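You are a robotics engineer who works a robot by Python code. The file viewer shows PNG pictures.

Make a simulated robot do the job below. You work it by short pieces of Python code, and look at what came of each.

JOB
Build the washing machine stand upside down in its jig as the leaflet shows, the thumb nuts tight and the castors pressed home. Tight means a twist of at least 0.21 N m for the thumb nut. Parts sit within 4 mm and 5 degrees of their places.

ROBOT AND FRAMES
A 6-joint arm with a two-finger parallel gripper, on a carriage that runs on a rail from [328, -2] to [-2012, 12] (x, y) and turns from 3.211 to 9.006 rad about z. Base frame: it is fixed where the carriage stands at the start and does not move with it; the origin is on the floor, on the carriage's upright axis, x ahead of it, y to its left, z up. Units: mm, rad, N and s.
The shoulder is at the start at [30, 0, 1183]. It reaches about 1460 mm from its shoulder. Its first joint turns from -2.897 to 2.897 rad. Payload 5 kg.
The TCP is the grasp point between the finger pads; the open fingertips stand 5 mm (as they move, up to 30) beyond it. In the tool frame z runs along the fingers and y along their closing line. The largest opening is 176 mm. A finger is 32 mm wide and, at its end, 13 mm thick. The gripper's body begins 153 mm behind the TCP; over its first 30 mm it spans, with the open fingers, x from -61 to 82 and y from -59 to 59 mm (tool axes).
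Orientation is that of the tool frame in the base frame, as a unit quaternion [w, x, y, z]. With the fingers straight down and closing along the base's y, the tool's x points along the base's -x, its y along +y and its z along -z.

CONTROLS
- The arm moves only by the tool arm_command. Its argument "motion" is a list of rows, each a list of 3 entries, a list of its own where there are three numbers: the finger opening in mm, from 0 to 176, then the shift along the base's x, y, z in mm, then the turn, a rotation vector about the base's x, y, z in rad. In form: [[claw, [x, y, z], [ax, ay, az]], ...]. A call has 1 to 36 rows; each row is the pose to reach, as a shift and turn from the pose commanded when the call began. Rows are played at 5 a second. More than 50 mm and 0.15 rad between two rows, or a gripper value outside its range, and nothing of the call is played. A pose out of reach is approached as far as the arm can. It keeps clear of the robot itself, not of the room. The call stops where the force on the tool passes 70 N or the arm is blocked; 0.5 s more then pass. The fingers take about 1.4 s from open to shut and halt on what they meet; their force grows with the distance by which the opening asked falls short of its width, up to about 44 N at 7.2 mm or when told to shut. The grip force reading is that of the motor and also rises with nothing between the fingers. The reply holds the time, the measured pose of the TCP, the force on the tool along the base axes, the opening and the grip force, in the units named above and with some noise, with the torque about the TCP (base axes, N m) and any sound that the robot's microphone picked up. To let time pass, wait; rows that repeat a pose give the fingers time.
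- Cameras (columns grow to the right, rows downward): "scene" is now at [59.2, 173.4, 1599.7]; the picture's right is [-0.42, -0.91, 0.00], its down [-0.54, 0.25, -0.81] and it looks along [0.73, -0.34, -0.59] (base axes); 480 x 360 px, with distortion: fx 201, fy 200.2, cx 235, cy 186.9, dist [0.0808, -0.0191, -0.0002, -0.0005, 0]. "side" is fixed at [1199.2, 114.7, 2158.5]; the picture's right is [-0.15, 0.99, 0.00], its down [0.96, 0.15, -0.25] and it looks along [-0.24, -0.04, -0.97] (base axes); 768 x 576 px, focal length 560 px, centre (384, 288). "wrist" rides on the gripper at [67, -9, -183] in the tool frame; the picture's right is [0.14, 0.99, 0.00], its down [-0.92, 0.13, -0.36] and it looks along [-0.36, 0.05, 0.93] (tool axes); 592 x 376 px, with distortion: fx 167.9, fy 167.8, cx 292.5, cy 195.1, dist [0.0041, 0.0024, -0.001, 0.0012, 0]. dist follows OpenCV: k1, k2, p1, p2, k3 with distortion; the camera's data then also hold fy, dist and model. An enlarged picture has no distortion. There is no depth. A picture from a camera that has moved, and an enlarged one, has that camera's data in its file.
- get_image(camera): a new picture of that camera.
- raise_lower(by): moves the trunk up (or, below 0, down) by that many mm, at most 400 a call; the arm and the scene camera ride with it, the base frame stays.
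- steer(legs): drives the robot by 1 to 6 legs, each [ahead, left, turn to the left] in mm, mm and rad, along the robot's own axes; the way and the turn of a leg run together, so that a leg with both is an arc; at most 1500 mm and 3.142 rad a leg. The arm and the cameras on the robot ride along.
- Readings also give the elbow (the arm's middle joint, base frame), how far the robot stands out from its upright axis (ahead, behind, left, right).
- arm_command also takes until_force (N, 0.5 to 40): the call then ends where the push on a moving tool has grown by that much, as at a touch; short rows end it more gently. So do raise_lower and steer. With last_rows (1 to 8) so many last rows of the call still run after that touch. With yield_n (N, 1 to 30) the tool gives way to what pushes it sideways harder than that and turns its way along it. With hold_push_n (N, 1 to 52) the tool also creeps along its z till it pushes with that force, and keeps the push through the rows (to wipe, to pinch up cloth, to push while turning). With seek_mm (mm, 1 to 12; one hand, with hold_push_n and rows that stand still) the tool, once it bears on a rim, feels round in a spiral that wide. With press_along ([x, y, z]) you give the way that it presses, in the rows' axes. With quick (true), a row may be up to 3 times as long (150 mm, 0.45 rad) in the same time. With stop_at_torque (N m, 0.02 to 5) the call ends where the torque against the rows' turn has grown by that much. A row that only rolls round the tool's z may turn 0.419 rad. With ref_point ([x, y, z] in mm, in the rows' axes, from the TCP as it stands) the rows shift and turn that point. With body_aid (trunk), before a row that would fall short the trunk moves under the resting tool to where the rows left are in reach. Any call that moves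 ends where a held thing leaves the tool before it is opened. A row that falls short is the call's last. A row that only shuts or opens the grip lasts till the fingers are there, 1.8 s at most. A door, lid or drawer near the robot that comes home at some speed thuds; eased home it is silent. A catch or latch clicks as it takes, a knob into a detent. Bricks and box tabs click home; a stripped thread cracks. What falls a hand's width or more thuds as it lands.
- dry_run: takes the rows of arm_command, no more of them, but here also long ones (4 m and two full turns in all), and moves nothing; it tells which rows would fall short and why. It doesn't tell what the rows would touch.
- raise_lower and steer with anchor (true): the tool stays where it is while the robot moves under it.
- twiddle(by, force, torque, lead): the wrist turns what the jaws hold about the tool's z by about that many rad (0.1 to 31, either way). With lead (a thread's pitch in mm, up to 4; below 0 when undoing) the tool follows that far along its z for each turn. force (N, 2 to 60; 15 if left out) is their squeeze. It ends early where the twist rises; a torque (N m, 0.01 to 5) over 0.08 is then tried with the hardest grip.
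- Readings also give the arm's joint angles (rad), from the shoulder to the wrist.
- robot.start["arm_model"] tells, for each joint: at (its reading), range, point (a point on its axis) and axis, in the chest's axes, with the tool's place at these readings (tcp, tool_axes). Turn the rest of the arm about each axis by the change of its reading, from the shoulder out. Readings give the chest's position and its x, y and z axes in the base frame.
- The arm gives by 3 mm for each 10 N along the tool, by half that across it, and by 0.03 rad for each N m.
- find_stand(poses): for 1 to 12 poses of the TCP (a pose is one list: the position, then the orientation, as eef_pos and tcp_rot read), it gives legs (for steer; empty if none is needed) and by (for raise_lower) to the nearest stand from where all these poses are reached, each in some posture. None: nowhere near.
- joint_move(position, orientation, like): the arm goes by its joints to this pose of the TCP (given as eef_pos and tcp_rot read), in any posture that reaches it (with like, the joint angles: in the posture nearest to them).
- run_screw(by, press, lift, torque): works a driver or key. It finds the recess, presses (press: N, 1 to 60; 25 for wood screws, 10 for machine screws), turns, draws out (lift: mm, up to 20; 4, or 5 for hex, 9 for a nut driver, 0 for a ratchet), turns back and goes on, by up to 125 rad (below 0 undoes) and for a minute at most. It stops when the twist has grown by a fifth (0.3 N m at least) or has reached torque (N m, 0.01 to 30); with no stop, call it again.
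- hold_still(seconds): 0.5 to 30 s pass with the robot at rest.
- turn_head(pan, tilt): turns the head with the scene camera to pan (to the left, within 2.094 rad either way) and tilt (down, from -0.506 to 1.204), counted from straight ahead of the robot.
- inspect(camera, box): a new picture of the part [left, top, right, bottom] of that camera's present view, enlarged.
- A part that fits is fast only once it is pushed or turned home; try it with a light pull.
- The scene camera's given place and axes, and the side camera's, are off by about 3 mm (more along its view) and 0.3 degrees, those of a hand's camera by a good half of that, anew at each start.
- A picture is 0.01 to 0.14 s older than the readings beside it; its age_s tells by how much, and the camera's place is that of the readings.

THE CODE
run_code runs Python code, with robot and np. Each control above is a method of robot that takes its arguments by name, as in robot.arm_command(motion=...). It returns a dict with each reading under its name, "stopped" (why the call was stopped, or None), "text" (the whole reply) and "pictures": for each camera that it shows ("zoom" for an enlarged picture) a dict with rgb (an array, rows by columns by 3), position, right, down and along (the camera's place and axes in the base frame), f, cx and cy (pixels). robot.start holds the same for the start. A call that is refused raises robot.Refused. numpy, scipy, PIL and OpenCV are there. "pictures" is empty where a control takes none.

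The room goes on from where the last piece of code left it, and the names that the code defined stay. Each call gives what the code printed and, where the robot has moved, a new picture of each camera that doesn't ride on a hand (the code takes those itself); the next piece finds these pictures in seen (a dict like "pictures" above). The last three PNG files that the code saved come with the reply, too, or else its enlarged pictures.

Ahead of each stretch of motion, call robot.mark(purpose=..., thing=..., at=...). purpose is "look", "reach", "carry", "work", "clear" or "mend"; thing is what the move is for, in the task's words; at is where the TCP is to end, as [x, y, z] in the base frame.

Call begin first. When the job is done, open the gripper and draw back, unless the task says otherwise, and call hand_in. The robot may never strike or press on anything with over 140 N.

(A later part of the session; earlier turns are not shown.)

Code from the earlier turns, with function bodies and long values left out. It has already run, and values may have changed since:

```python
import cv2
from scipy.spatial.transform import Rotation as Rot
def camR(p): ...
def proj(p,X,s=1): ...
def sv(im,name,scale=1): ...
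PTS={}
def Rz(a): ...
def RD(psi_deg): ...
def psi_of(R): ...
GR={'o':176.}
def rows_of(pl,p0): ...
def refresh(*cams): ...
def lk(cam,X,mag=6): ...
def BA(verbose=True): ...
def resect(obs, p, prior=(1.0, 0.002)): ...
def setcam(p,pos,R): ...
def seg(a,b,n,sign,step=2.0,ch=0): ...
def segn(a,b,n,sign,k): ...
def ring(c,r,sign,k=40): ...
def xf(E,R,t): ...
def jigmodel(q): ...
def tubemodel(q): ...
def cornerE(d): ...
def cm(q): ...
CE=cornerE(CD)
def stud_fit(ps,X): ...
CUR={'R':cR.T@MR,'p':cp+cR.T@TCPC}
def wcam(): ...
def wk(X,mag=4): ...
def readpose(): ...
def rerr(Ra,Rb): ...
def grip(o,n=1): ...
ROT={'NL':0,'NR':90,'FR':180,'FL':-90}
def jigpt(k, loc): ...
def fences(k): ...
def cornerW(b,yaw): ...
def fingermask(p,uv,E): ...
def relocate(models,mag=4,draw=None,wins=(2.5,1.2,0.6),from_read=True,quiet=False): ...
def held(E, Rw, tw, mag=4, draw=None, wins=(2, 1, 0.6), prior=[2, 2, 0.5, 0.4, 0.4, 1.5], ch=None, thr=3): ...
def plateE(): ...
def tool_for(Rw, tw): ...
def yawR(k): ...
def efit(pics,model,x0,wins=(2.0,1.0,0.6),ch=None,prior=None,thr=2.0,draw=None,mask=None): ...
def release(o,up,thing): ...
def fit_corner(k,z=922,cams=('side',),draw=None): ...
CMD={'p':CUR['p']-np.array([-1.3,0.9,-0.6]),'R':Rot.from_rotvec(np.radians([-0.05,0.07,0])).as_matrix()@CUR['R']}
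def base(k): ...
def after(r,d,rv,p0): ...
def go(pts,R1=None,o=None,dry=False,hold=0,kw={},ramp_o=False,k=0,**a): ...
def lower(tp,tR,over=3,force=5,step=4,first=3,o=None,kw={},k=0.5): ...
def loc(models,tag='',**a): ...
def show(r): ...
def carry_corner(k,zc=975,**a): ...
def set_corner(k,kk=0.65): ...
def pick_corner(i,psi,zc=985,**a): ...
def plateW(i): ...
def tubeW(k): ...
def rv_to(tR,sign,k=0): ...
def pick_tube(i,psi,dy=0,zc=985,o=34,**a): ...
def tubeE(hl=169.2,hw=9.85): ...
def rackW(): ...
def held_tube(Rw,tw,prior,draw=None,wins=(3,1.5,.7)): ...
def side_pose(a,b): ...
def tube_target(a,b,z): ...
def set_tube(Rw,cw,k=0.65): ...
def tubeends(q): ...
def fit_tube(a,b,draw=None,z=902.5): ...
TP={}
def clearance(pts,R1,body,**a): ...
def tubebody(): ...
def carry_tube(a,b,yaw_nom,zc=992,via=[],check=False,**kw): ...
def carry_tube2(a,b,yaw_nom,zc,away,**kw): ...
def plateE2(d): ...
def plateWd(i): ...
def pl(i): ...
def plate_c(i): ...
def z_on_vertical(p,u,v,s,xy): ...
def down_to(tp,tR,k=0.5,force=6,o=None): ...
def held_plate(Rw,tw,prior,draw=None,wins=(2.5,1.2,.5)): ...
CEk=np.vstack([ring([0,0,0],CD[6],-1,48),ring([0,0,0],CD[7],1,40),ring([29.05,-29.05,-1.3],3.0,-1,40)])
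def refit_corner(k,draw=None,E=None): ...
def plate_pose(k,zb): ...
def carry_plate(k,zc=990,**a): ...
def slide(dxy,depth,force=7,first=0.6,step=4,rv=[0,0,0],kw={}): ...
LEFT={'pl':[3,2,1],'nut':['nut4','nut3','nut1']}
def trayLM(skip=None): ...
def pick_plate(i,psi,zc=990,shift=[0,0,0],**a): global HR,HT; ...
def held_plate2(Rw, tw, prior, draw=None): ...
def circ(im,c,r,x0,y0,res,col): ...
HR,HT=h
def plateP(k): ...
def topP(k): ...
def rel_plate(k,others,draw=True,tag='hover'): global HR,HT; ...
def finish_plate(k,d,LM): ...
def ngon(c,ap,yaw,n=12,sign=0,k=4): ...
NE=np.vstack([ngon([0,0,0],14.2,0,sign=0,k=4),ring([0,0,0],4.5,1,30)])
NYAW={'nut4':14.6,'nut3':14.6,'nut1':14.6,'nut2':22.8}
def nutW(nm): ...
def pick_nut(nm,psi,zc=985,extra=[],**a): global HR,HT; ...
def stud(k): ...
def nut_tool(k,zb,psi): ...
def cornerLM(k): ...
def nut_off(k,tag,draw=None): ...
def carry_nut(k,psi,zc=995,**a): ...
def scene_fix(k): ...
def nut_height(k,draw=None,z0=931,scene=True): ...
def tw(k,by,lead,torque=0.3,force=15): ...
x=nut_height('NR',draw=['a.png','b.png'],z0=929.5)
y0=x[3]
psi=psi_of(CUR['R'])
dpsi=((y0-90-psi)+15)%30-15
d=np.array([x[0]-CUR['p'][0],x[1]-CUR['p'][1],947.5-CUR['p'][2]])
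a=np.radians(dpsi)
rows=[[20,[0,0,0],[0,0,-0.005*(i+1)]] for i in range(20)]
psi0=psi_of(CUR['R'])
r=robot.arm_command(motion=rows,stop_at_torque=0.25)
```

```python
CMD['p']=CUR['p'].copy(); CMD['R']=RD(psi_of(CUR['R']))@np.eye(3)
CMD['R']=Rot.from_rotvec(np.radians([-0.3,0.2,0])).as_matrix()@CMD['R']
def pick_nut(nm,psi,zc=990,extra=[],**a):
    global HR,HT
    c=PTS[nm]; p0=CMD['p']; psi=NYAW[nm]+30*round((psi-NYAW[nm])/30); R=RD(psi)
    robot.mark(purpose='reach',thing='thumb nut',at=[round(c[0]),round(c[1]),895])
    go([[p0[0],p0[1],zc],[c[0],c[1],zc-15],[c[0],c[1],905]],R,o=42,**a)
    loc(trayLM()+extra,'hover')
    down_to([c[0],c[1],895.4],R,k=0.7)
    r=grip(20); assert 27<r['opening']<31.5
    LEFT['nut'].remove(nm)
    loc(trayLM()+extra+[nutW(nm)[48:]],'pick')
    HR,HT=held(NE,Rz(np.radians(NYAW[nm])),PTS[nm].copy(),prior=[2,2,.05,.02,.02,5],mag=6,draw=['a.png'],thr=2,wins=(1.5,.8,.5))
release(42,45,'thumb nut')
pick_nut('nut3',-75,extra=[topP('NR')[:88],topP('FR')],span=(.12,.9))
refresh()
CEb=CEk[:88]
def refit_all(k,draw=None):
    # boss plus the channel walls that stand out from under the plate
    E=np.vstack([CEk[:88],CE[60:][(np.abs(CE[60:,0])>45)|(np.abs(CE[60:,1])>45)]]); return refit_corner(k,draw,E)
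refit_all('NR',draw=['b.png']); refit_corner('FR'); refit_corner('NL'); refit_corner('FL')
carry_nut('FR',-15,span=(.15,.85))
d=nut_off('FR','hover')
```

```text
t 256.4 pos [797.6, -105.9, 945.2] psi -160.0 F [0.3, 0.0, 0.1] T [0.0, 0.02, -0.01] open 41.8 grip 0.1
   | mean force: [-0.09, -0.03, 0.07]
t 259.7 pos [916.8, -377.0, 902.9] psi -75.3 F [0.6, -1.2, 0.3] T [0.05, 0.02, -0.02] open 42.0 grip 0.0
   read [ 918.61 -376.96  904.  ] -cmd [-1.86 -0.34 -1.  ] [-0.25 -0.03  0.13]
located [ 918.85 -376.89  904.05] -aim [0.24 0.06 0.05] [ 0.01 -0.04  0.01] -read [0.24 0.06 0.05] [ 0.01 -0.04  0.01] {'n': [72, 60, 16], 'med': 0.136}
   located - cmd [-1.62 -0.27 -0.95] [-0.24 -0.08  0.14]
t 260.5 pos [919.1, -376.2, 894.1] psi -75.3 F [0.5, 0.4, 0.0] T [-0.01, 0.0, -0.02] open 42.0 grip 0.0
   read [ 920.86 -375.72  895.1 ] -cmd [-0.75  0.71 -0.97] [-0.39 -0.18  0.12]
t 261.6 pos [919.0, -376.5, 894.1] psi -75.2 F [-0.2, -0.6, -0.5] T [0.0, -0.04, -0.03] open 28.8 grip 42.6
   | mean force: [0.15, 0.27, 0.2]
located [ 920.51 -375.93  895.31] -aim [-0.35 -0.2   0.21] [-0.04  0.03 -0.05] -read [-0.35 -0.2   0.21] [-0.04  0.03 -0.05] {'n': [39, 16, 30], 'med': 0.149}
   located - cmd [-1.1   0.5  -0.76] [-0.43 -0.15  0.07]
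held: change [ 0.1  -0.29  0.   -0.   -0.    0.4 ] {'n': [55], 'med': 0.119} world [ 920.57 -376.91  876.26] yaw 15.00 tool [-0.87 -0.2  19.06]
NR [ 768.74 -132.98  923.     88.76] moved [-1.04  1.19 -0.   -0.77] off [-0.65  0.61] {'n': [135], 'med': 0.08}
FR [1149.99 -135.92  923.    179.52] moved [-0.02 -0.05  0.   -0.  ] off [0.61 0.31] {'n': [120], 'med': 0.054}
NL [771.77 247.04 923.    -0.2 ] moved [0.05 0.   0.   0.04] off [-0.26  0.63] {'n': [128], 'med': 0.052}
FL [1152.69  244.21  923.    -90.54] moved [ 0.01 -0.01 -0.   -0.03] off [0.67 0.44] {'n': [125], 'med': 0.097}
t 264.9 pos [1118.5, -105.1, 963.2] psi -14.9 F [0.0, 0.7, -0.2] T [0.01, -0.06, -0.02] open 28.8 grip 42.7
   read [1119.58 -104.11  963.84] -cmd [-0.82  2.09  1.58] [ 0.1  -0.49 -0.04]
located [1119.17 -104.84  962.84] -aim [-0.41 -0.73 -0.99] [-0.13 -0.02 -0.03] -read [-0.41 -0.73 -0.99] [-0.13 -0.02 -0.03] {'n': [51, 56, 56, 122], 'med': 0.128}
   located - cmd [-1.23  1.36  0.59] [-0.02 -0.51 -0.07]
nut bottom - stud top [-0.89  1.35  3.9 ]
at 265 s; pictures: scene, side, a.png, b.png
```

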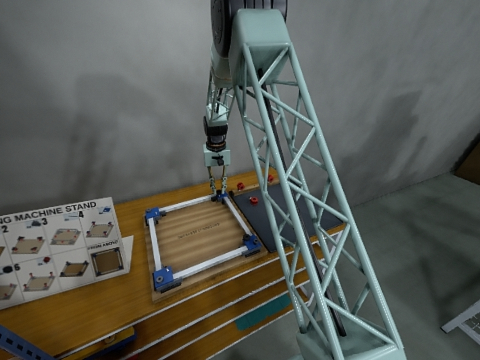

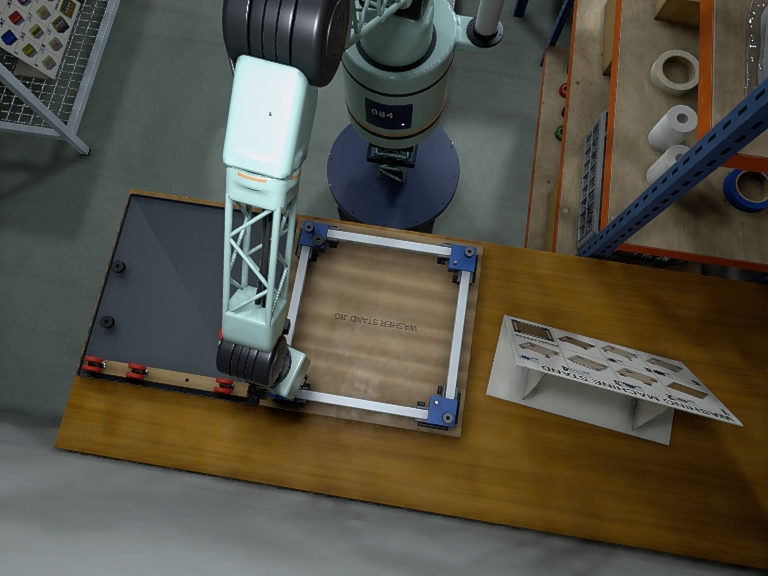

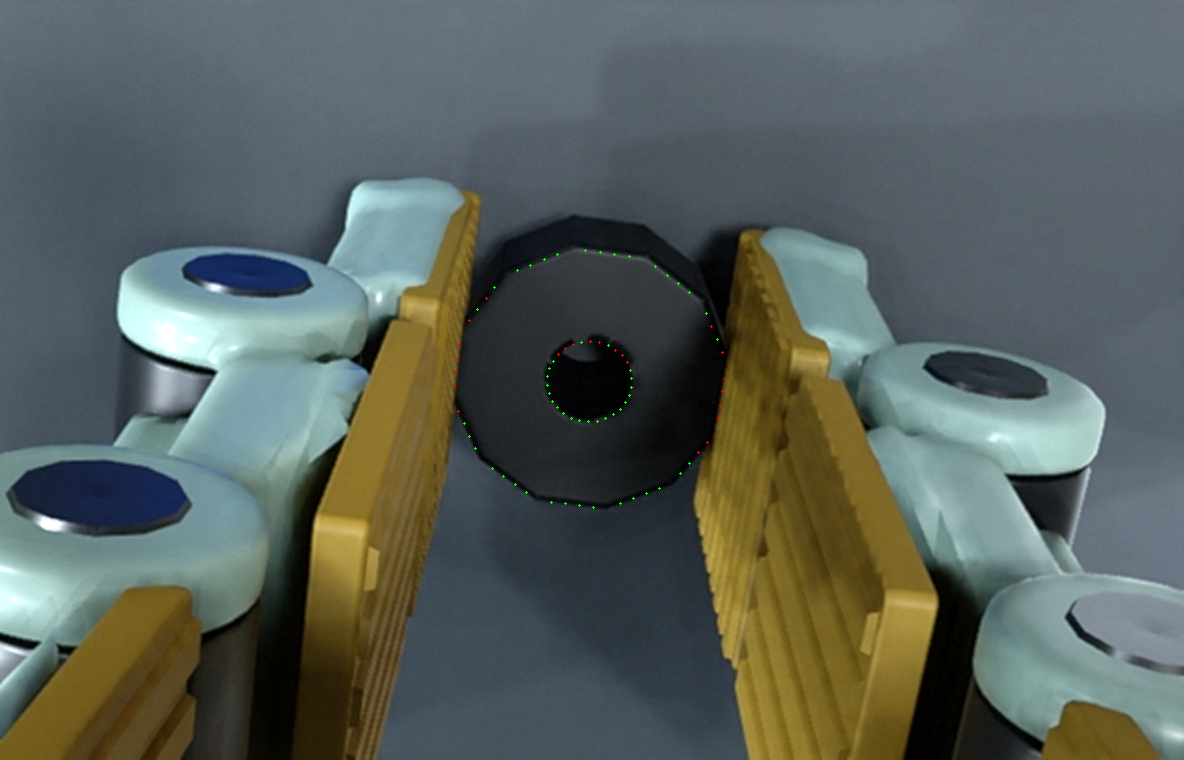

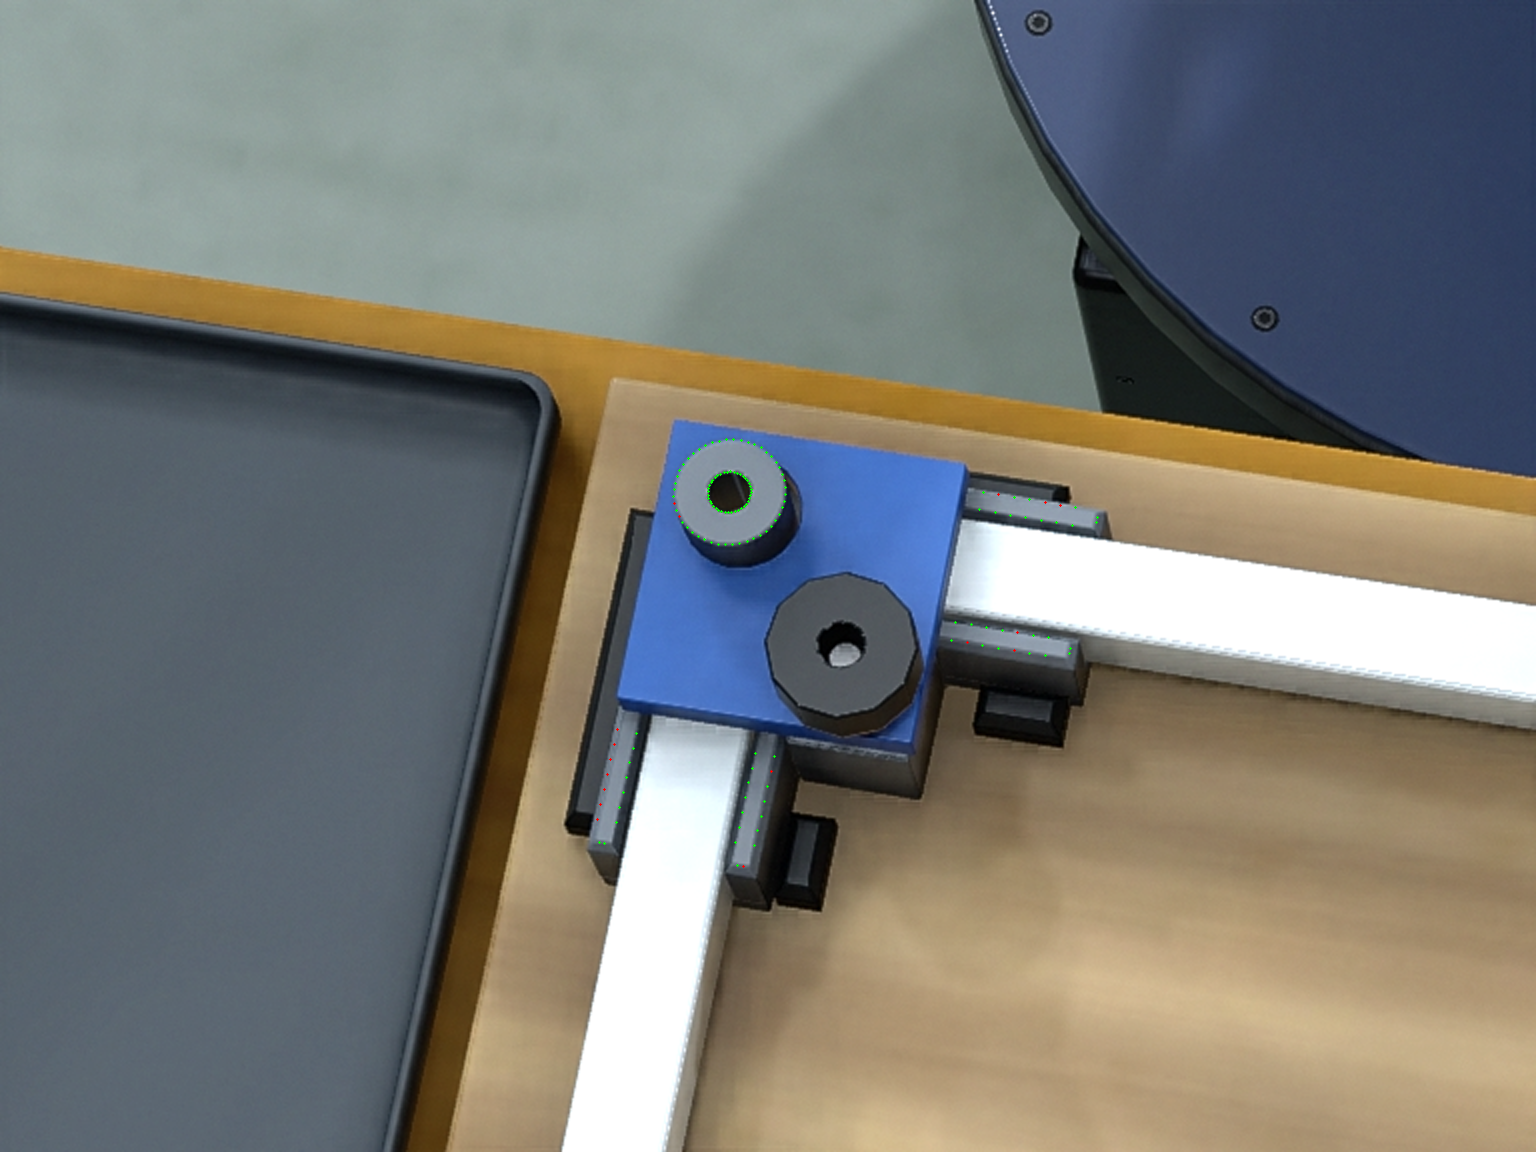

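```python
CMD['R']=Rot.from_rotvec(np.radians([-0.15,-0.2,0])).as_matrix()@CMD['R']; CMD['p']+=np.array([-0.7,0.3,0])
def seat_nut(k,d,psi):
    if np.hypot(*d[:2])>0.9 and d[2]>2.2:
        tp,tR=nut_tool(k,922.9,psi); down_to(tp,tR,k=0.85,force=4); d=nut_off(k,'align'); rv=np.zeros(3)
    else: rv=0.6*Rot.from_matrix(RD(psi)@CUR['R'].T).as_rotvec()
    r=slide([-d[0],-d[1]],d[2]+9.5,force=5,first=0.5,step=2.5,rv=rv)
    d=nut_off(k,'down')
    if r['stopped']: CMD['p'][2]=CUR['p'][2]
    return d
d=seat_nut('FR',d,-15)
```

```text
t 265.7 pos [1119.0, -105.5, 959.0] psi -15.1 F [0.7, 0.7, -0.2] T [-0.03, 0.04, 0.0] open 28.8 grip 42.4
   read [1119.26 -104.29  960.11] -cmd [-1.58  2.81  0.46] [ 0.41 -0.13 -0.02]
located [1119.99 -105.62  959.94] -aim [ 0.73 -1.33 -0.17] [-0.11 -0.02 -0.13] -read [ 0.73 -1.33 -0.17] [-0.11 -0.02 -0.13] {'n': [50, 58, 57, 114], 'med': 0.137}
   located - cmd [-0.85  1.49  0.29] [ 0.3  -0.15 -0.15]
nut bottom - stud top [-0.48  0.71  0.98]
t 267.3 pos [1120.5, -106.6, 953.1] psi -14.9 F [-0.5, -0.3, 0.6] T [0.13, -0.05, 0.0] open 28.8 grip 43.4
   | stopped in row 6: the force on the tool changed by as much as was asked; the commanded pose now lies on the row's line, as far along as the tool got
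   read [1120.67 -105.8   954.49] -cmd [-0.65  2.01  5.31] [ 0.58 -0.36  0.  ]
   went down 5.455951535185136
located [1120.77 -106.62  953.65] -aim [ 0.1  -0.82 -0.83] [-0.13 -0.   -0.12] -read [ 0.1  -0.82 -0.83] [-0.13 -0.   -0.12] {'n': [46, 57, 58, 109], 'med': 0.207}
   located - cmd [-0.55  1.19 -0.83] [ 0.45 -0.37 -0.11]
nut bottom - stud top [ 0.44 -0.19 -5.3 ]
at 267 s; pictures: scene, side, 794_zoom.png, 795_zoom.png, 796_zoom.png
```

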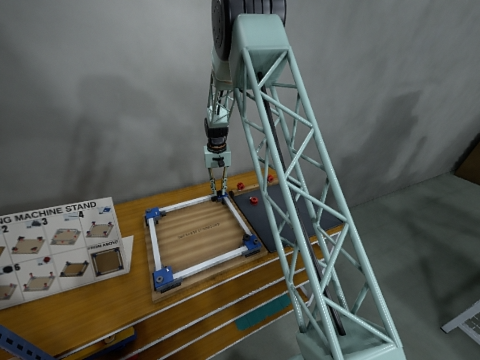

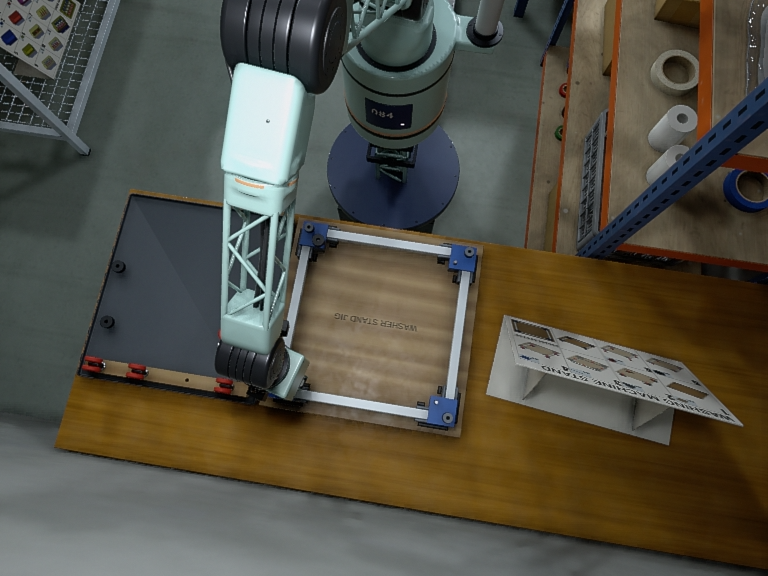

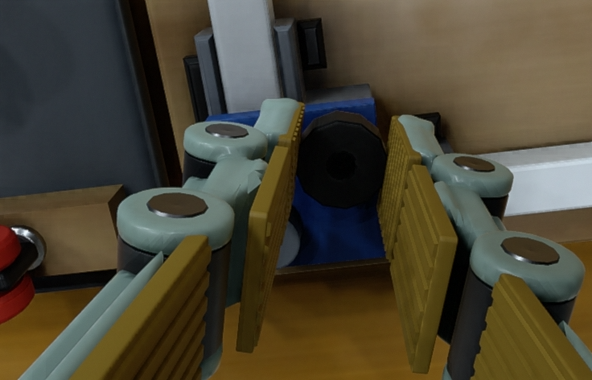

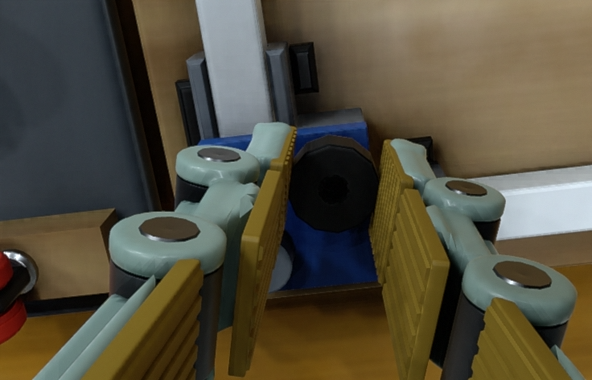

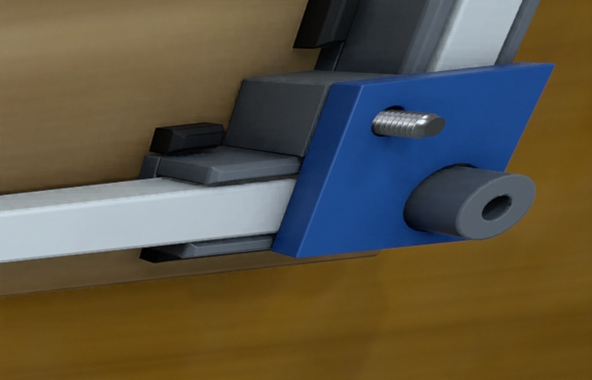

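```python
def cornerLM(k):
    oth=[j for j in ROT if j!=k and abs((ROT[j]-ROT[k]+180)%360-180)==90]
    return [topP(k)[:88],fences(k)]+[np.vstack([topP(j)[:88],fences(j)]) for j in oth]
def tw(k,by,lead,torque=0.3,force=15):
    Rold=CMD['R']; ps0=psi_of(CUR['R'])
    r=robot.twiddle(by=by,force=force,torque=torque,lead=lead); show(r); print(r['joint angles'])
    CUR['p'],CUR['R']=readpose(); GR['o']=r['opening']; CMD.update(p=CUR['p'].copy(),R=CUR['R'].copy())
    loc([fences(k)]+cornerLM(k)[2:],'tw')
    e=Rot.from_matrix(CUR['R']@RD(psi_of(CUR['R'])).T).as_rotvec()
    CMD.update(p=CUR['p'].copy(),R=Rot.from_rotvec(0.5*e).as_matrix()@RD(psi_of(CUR['R'])))
    return r
robot.mark(purpose='work',thing='thumb nut',at=(CUR['p']-[0,0,3.5]).round().tolist())
r=tw('FR',31,0.8)
x=nut_height('FR',draw=['a.png','b.png'],z0=929.5)
```

```text
t 333.5 pos [1118.2, -106.8, 949.7] psi -155.7 F [-0.1, -0.5, 0.5] T [0.0, 0.0, -0.01] open 43.0 grip 0.1
   | mean force: [0.19, 0.13, 0.01]
   | fingers rolled: 21.293
   | strokes: 8
[0.12, 0.789, 0.0, 1.635, -0.021, 0.714, 2.609]
located [1119.28 -106.66  951.9 ] -aim [-0.5   1.27 -0.25] [0.02 0.   0.  ] -read [-0.5   1.27 -0.25] [0.02 0.   0.  ] {'n': [21], 'med': 0.077}
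   located - cmd [-0.5   1.27 -0.25] [0.02 0.   0.  ]
scene shift [-1.74  0.44] {'n': [1], 'med': 0.0}
nut top [1120.59 -106.51  932.84   19.92] stud [1121.19 -106.62  921.7 ] {'n': [41, 4], 'med': 0.067}
at 334 s; pictures: scene, side, a.png, b.png
```

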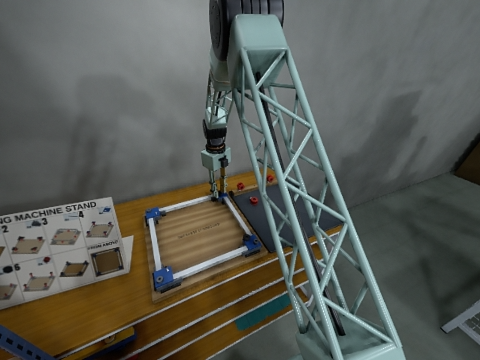

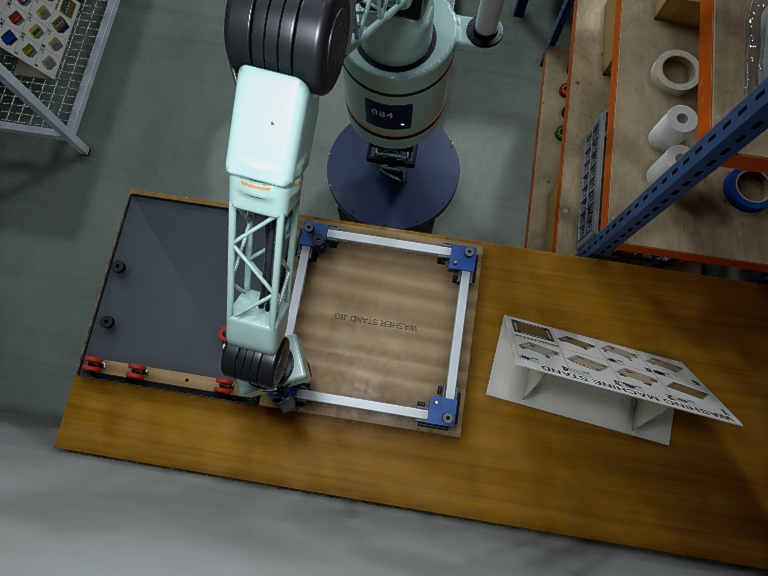

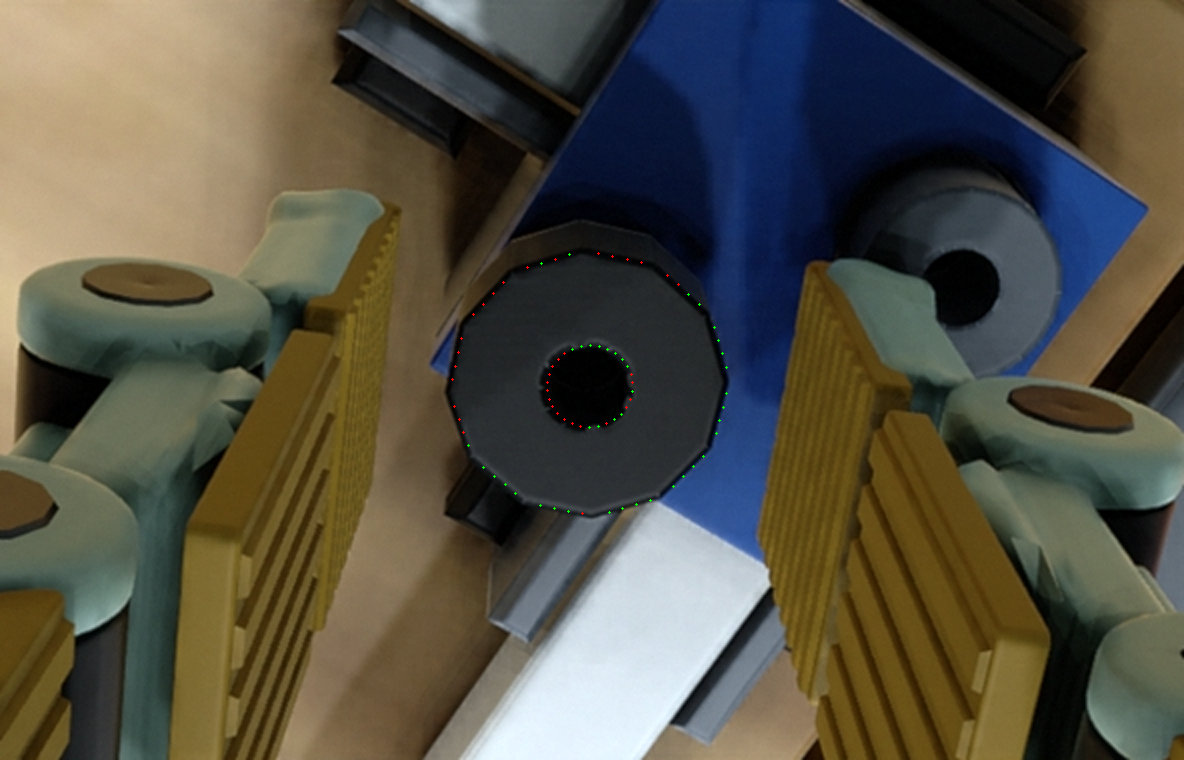

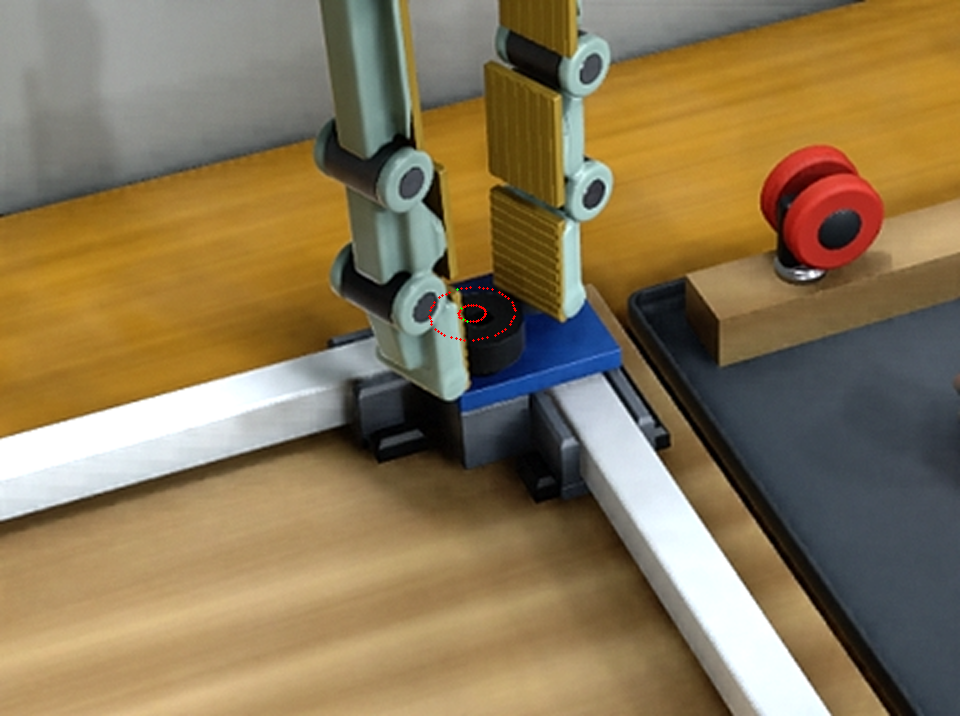

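```python
k='FR'; s=stud(k)
pw=wk(s+[0,0,10],6); psn=lk('scene',s,8)
def nut_fit(ps,s,zs=(928,929.5,931,932.5,934),draw=None):
    res=[]
    for y0 in range(0,30,6):
        for z in zs:
            x,info=efit(ps,lambda q:xf(NE,Rz(np.radians(q[3])),q[:3]),[s[0],s[1],z,y0],wins=(1.2,.6),prior=[1,1,5,10],thr=1.5,mask=None)
            res.append((info['med']/max(sum(info['n']),1),x,info))
    res.sort(key=lambda t:t[0])
    for t in res[:3]: print(t[1],t[2])
    x,info=efit(ps,lambda q:xf(NE,Rz(np.radians(q[3])),q[:3]),res[0][1],wins=(.5,),prior=[1,1,5,10],thr=1.5,draw=draw); return x
x=nut_fit([pw,psn],s,draw=['a.png'])
im=(255*(psn['rgb']/255.)**0.5).astype(np.uint8); im=cv2.resize(im,None,fx=5,fy=5,interpolation=cv2.INTER_CUBIC)
for u,v in proj(psn,xf(NE,Rz(np.radians(x[3])),x[:3])[:,:3],5): cv2.circle(im,(int(u),int(v)),1,(0,255,0),-1)
for u,v in proj(psn,np.vstack([plateP(k),fences(k)])[:,:3],5): cv2.circle(im,(int(u),int(v)),1,(255,0,0),-1)
sv(im[550:1300,800:1750],'b.png')
```

```text
[1120.16 -106.15  931.57   18.22] {'n': [55, 23], 'med': 0.133}
[1120.57 -105.95  934.49   16.84] {'n': [75, 18], 'med': 0.181}
[1119.95 -106.32  931.16    5.78] {'n': [57, 26], 'med': 0.178}
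at 334 s; pictures: a.png, b.png
```

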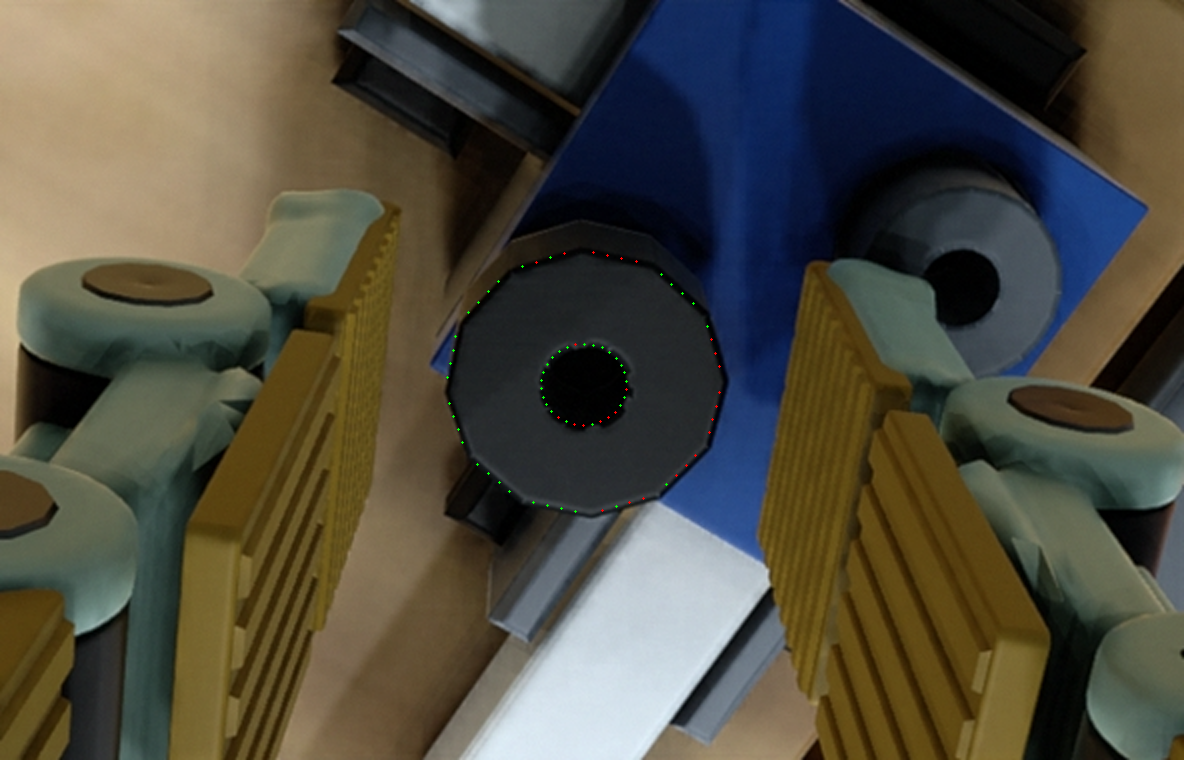

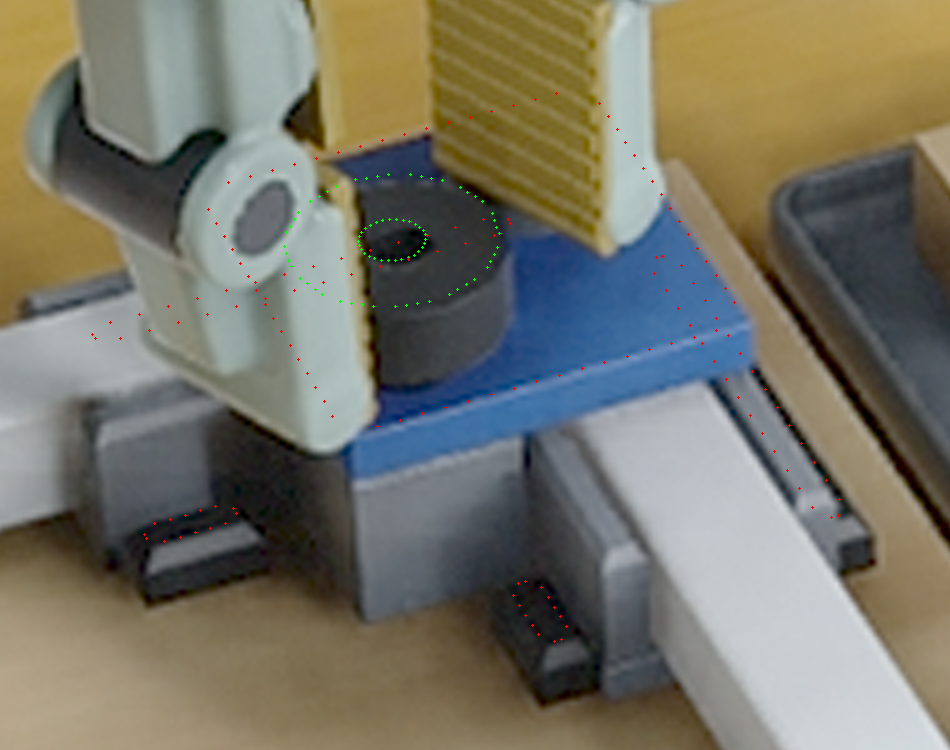

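```python
r=tw('FR',25,0.4)
k='FR'; s=stud(k); refresh()
pw=wk(s+[0,0,10],6); sv((255*(pw['rgb']/255.)**0.6).astype(np.uint8),'a.png',2)
psn=lk('scene',s,10); sv((255*(psn['rgb']/255.)**0.6).astype(np.uint8),'b.png',2)
```

```text
t 364.9 pos [1119.0, -107.1, 951.6] psi -37.9 F [0.0, 0.9, -0.1] T [-0.02, -0.01, -0.01] open 41.9 grip 0.0
   | mean force: [-0.02, 0.11, -0.15]
   | fingers rolled: 4.224
   | strokes: 4
   | stopped: the twist at the wrist rose to the torque asked for
[0.117, 0.794, 0.0, 1.625, -0.031, 0.731, 0.569]
located [1120.15 -106.2   950.99] -aim [-0.98 -0.52 -0.15] [-0.01  0.01  0.  ] -read [-0.98 -0.52 -0.15] [-0.01  0.01  0.  ] {'n': [14], 'med': 0.125}
   located - cmd [-0.98 -0.52 -0.15] [-0.01  0.01  0.  ]
at 365 s; pictures: scene, side, a.png, b.png
```

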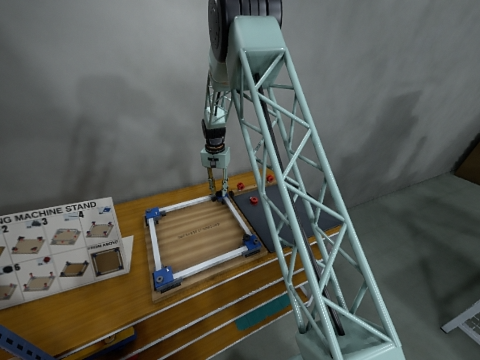

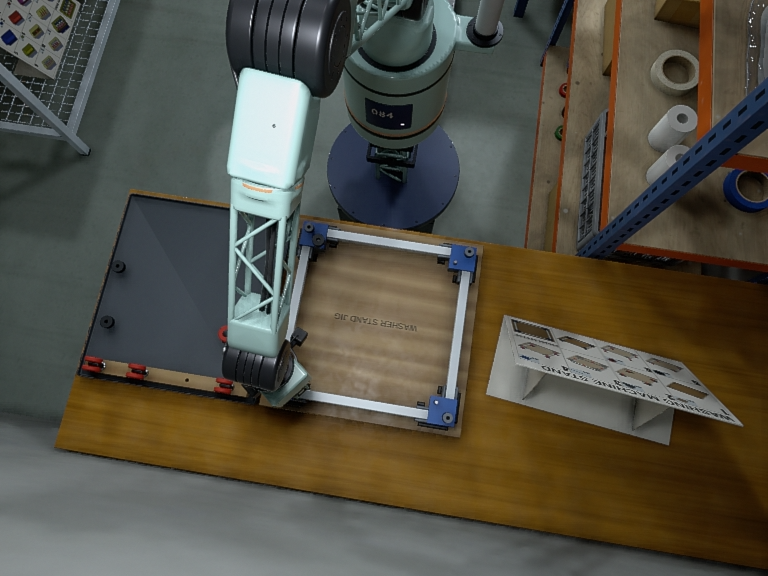

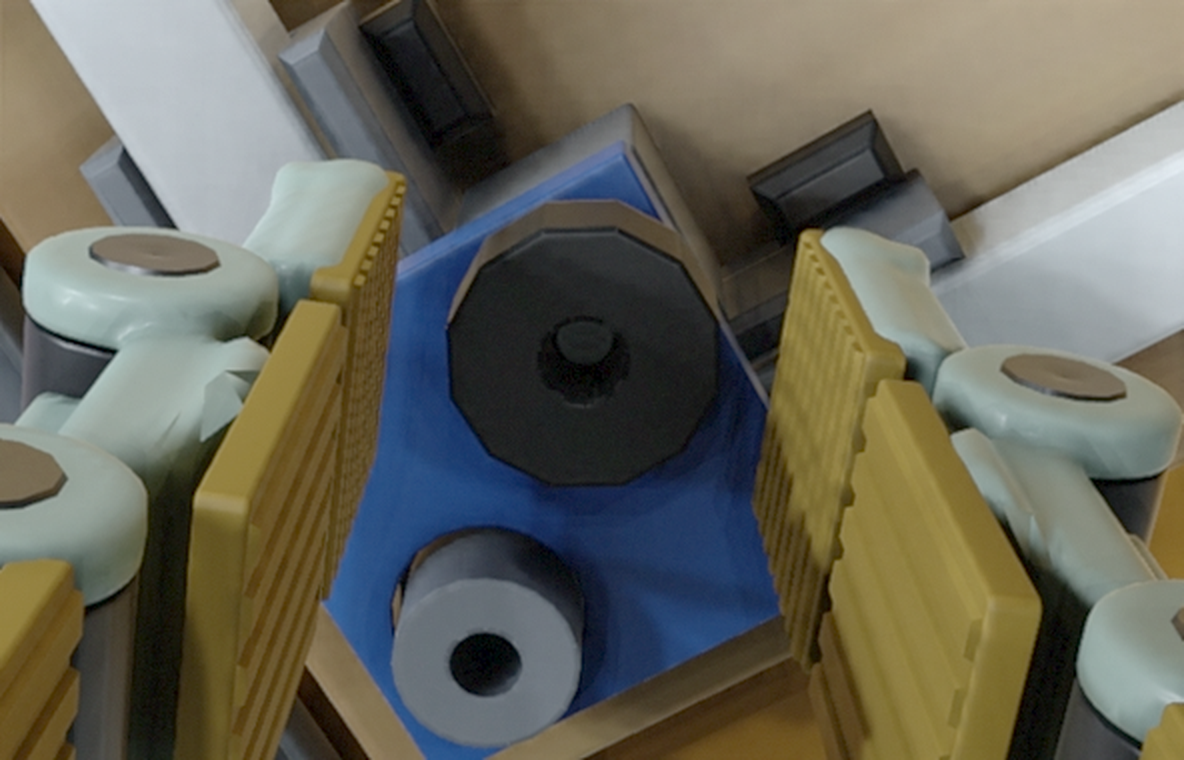

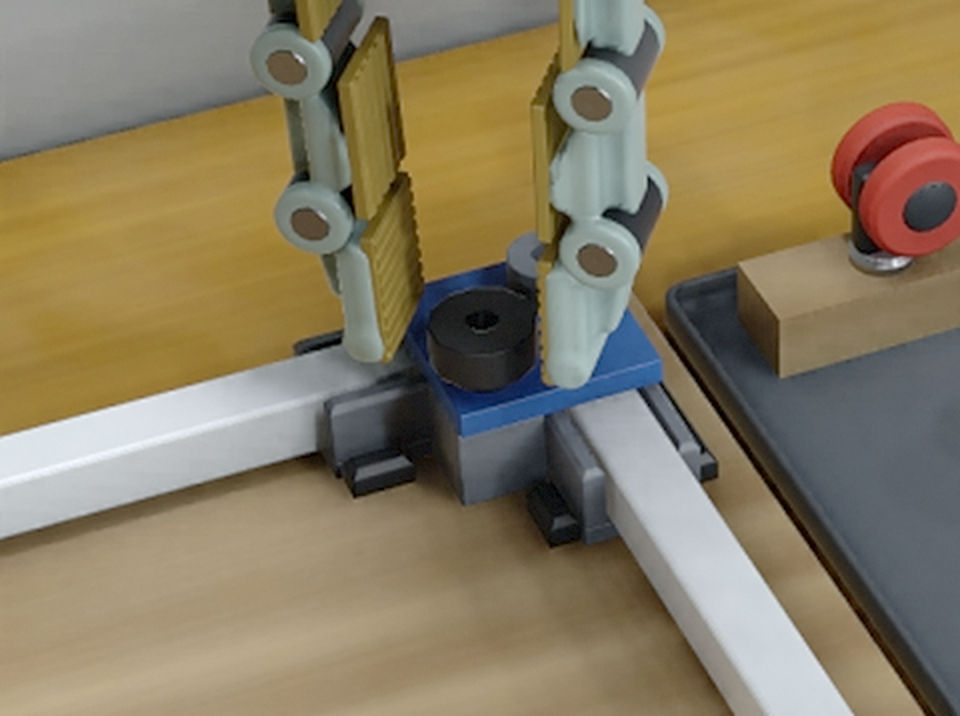

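```python
def tubeP(k): return tubemodel([*TP[k][:4],169.2,9.85])
def rackLM(): return [rackW()]
pick_nut('nut2',-7,extra=[topP('FR')[:88]],span=(.12,.88))
refresh(); refit_all('FR',draw=['b.png']); refit_all('NR'); refit_corner('FL'); refit_corner('NL')
def nut_z(k,draw=None):
    s=stud(k); ps=[lk('side',s)]; q,sx,si=scene_fix(k); ps.append(q); print(sx,si)
    return nut_fit(ps,s,zs=(928,929.5,931),draw=draw)
print('FR nut',nut_z('FR'),stud('FR')); print('NR nut',nut_z('NR'),stud('NR'))
carry_nut('FL',15,span=(.15,.85))
d=nut_off('FL','hover')
```

```text
t 368.3 pos [1053.3, -566.5, 904.2] psi -7.5 F [0.1, 0.6, -0.4] T [-0.03, 0.02, 0.04] open 41.9 grip 0.0
   read [1053.99 -564.83  904.68] -cmd [-0.13  1.76 -0.32] [-0.47  0.03 -0.2 ]
located [1054.14 -565.93  903.99] -aim [ 0.15 -1.1  -0.69] [ 0.   -0.02  0.01] -read [ 0.15 -1.1  -0.69] [ 0.   -0.02  0.01] {'n': [78, 75, 19], 'med': 0.154}
   located - cmd [ 0.03  0.66 -1.01] [-0.47  0.01 -0.19]
t 369.2 pos [1054.4, -567.9, 895.9] psi -6.9 F [-0.5, 0.3, -0.3] T [-0.01, -0.08, 0.01] open 41.9 grip 0.1
   read [1055.23 -566.53  896.37] -cmd [1.13 0.52 0.26] [-0.47 -0.28  0.22]
t 370.3 pos [1054.4, -567.9, 896.0] psi -6.9 F [-0.4, -0.7, 0.7] T [0.01, 0.02, 0.0] open 28.8 grip 42.9
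   | mean force: [0.09, -0.14, -0.03]
located [1054.43 -567.25  896.07] -aim [-0.79 -0.73 -0.3 ] [-0.02  0.01 -0.03] -read [-0.79 -0.73 -0.3 ] [-0.02  0.01 -0.03] {'n': [78, 21, 15], 'med': 0.158}
   located - cmd [ 0.34 -0.21 -0.04] [-0.49 -0.27  0.2 ]
held: change [ 0.1  -1.2   0.   -0.   -0.   -0.88] {'n': [55], 'med': 0.132} world [1054.21 -567.79  876.2 ] yaw 21.92 tool [ 0.26 -0.51 19.87]
FR [1148.18 -136.74  923.    178.73] moved [-1.81 -0.82  0.   -0.78] off [-1.2  -0.51] {'n': [125], 'med': 0.085}
NR [ 768.69 -132.9   923.     89.13] moved [-0.04  0.07 -0.    0.36] off [-0.7   0.68] {'n': [138], 'med': 0.081}
FL [1152.69  244.2   923.    -90.53] moved [ 0.01 -0.01  0.    0.01] off [0.67 0.43] {'n': [124], 'med': 0.059}
NL [771.8  247.   923.    -0.18] moved [ 0.03 -0.04  0.    0.02] off [-0.23  0.59] {'n': [128], 'med': 0.054}
[0.33 0.05] {'n': [60], 'med': 0.092}
[1119.48 -107.01  930.12    2.36] {'n': [67, 54], 'med': 0.159}
[1119.48 -107.05  930.09    3.51] {'n': [67, 48], 'med': 0.154}
[1119.48 -107.    930.17    2.45] {'n': [69, 48], 'med': 0.158}
FR nut [1119.44 -107.01  930.09    1.78] [1119.78 -107.05  921.7 ]
[-0.11  0.02] {'n': [85], 'med': 0.113}
[ 798.02 -104.36  929.69   22.7 ] {'n': [69, 68], 'med': 0.135}
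[ 798.01 -104.36  929.67   22.81] {'n': [69, 65], 'med': 0.145}
[ 798.01 -104.35  929.65   23.19] {'n': [69, 70], 'med': 0.155}
NR nut [ 798.   -104.39  929.63   22.31] [ 798.18 -104.3   921.7 ]
t 375.2 pos [1120.8, 214.7, 965.3] psi 15.2 F [0.5, 0.5, 0.2] T [0.05, -0.03, -0.03] open 28.8 grip 43.0
   read [1121.83  215.81  965.43] -cmd [-1.66 -0.17  2.37] [-0.32 -0.56  0.19]
located [1122.71  214.77  964.22] -aim [ 0.88 -1.04 -1.21] [ 0.04 -0.01  0.01] -read [ 0.88 -1.04 -1.21] [ 0.04 -0.01  0.01] {'n': [51, 58, 59], 'med': 0.111}
   located - cmd [-0.78 -1.21  1.16] [-0.27 -0.57  0.2 ]
nut bottom - stud top [-0.4  -1.4   4.46]
at 375 s; pictures: scene, side, a.png, b.png
```

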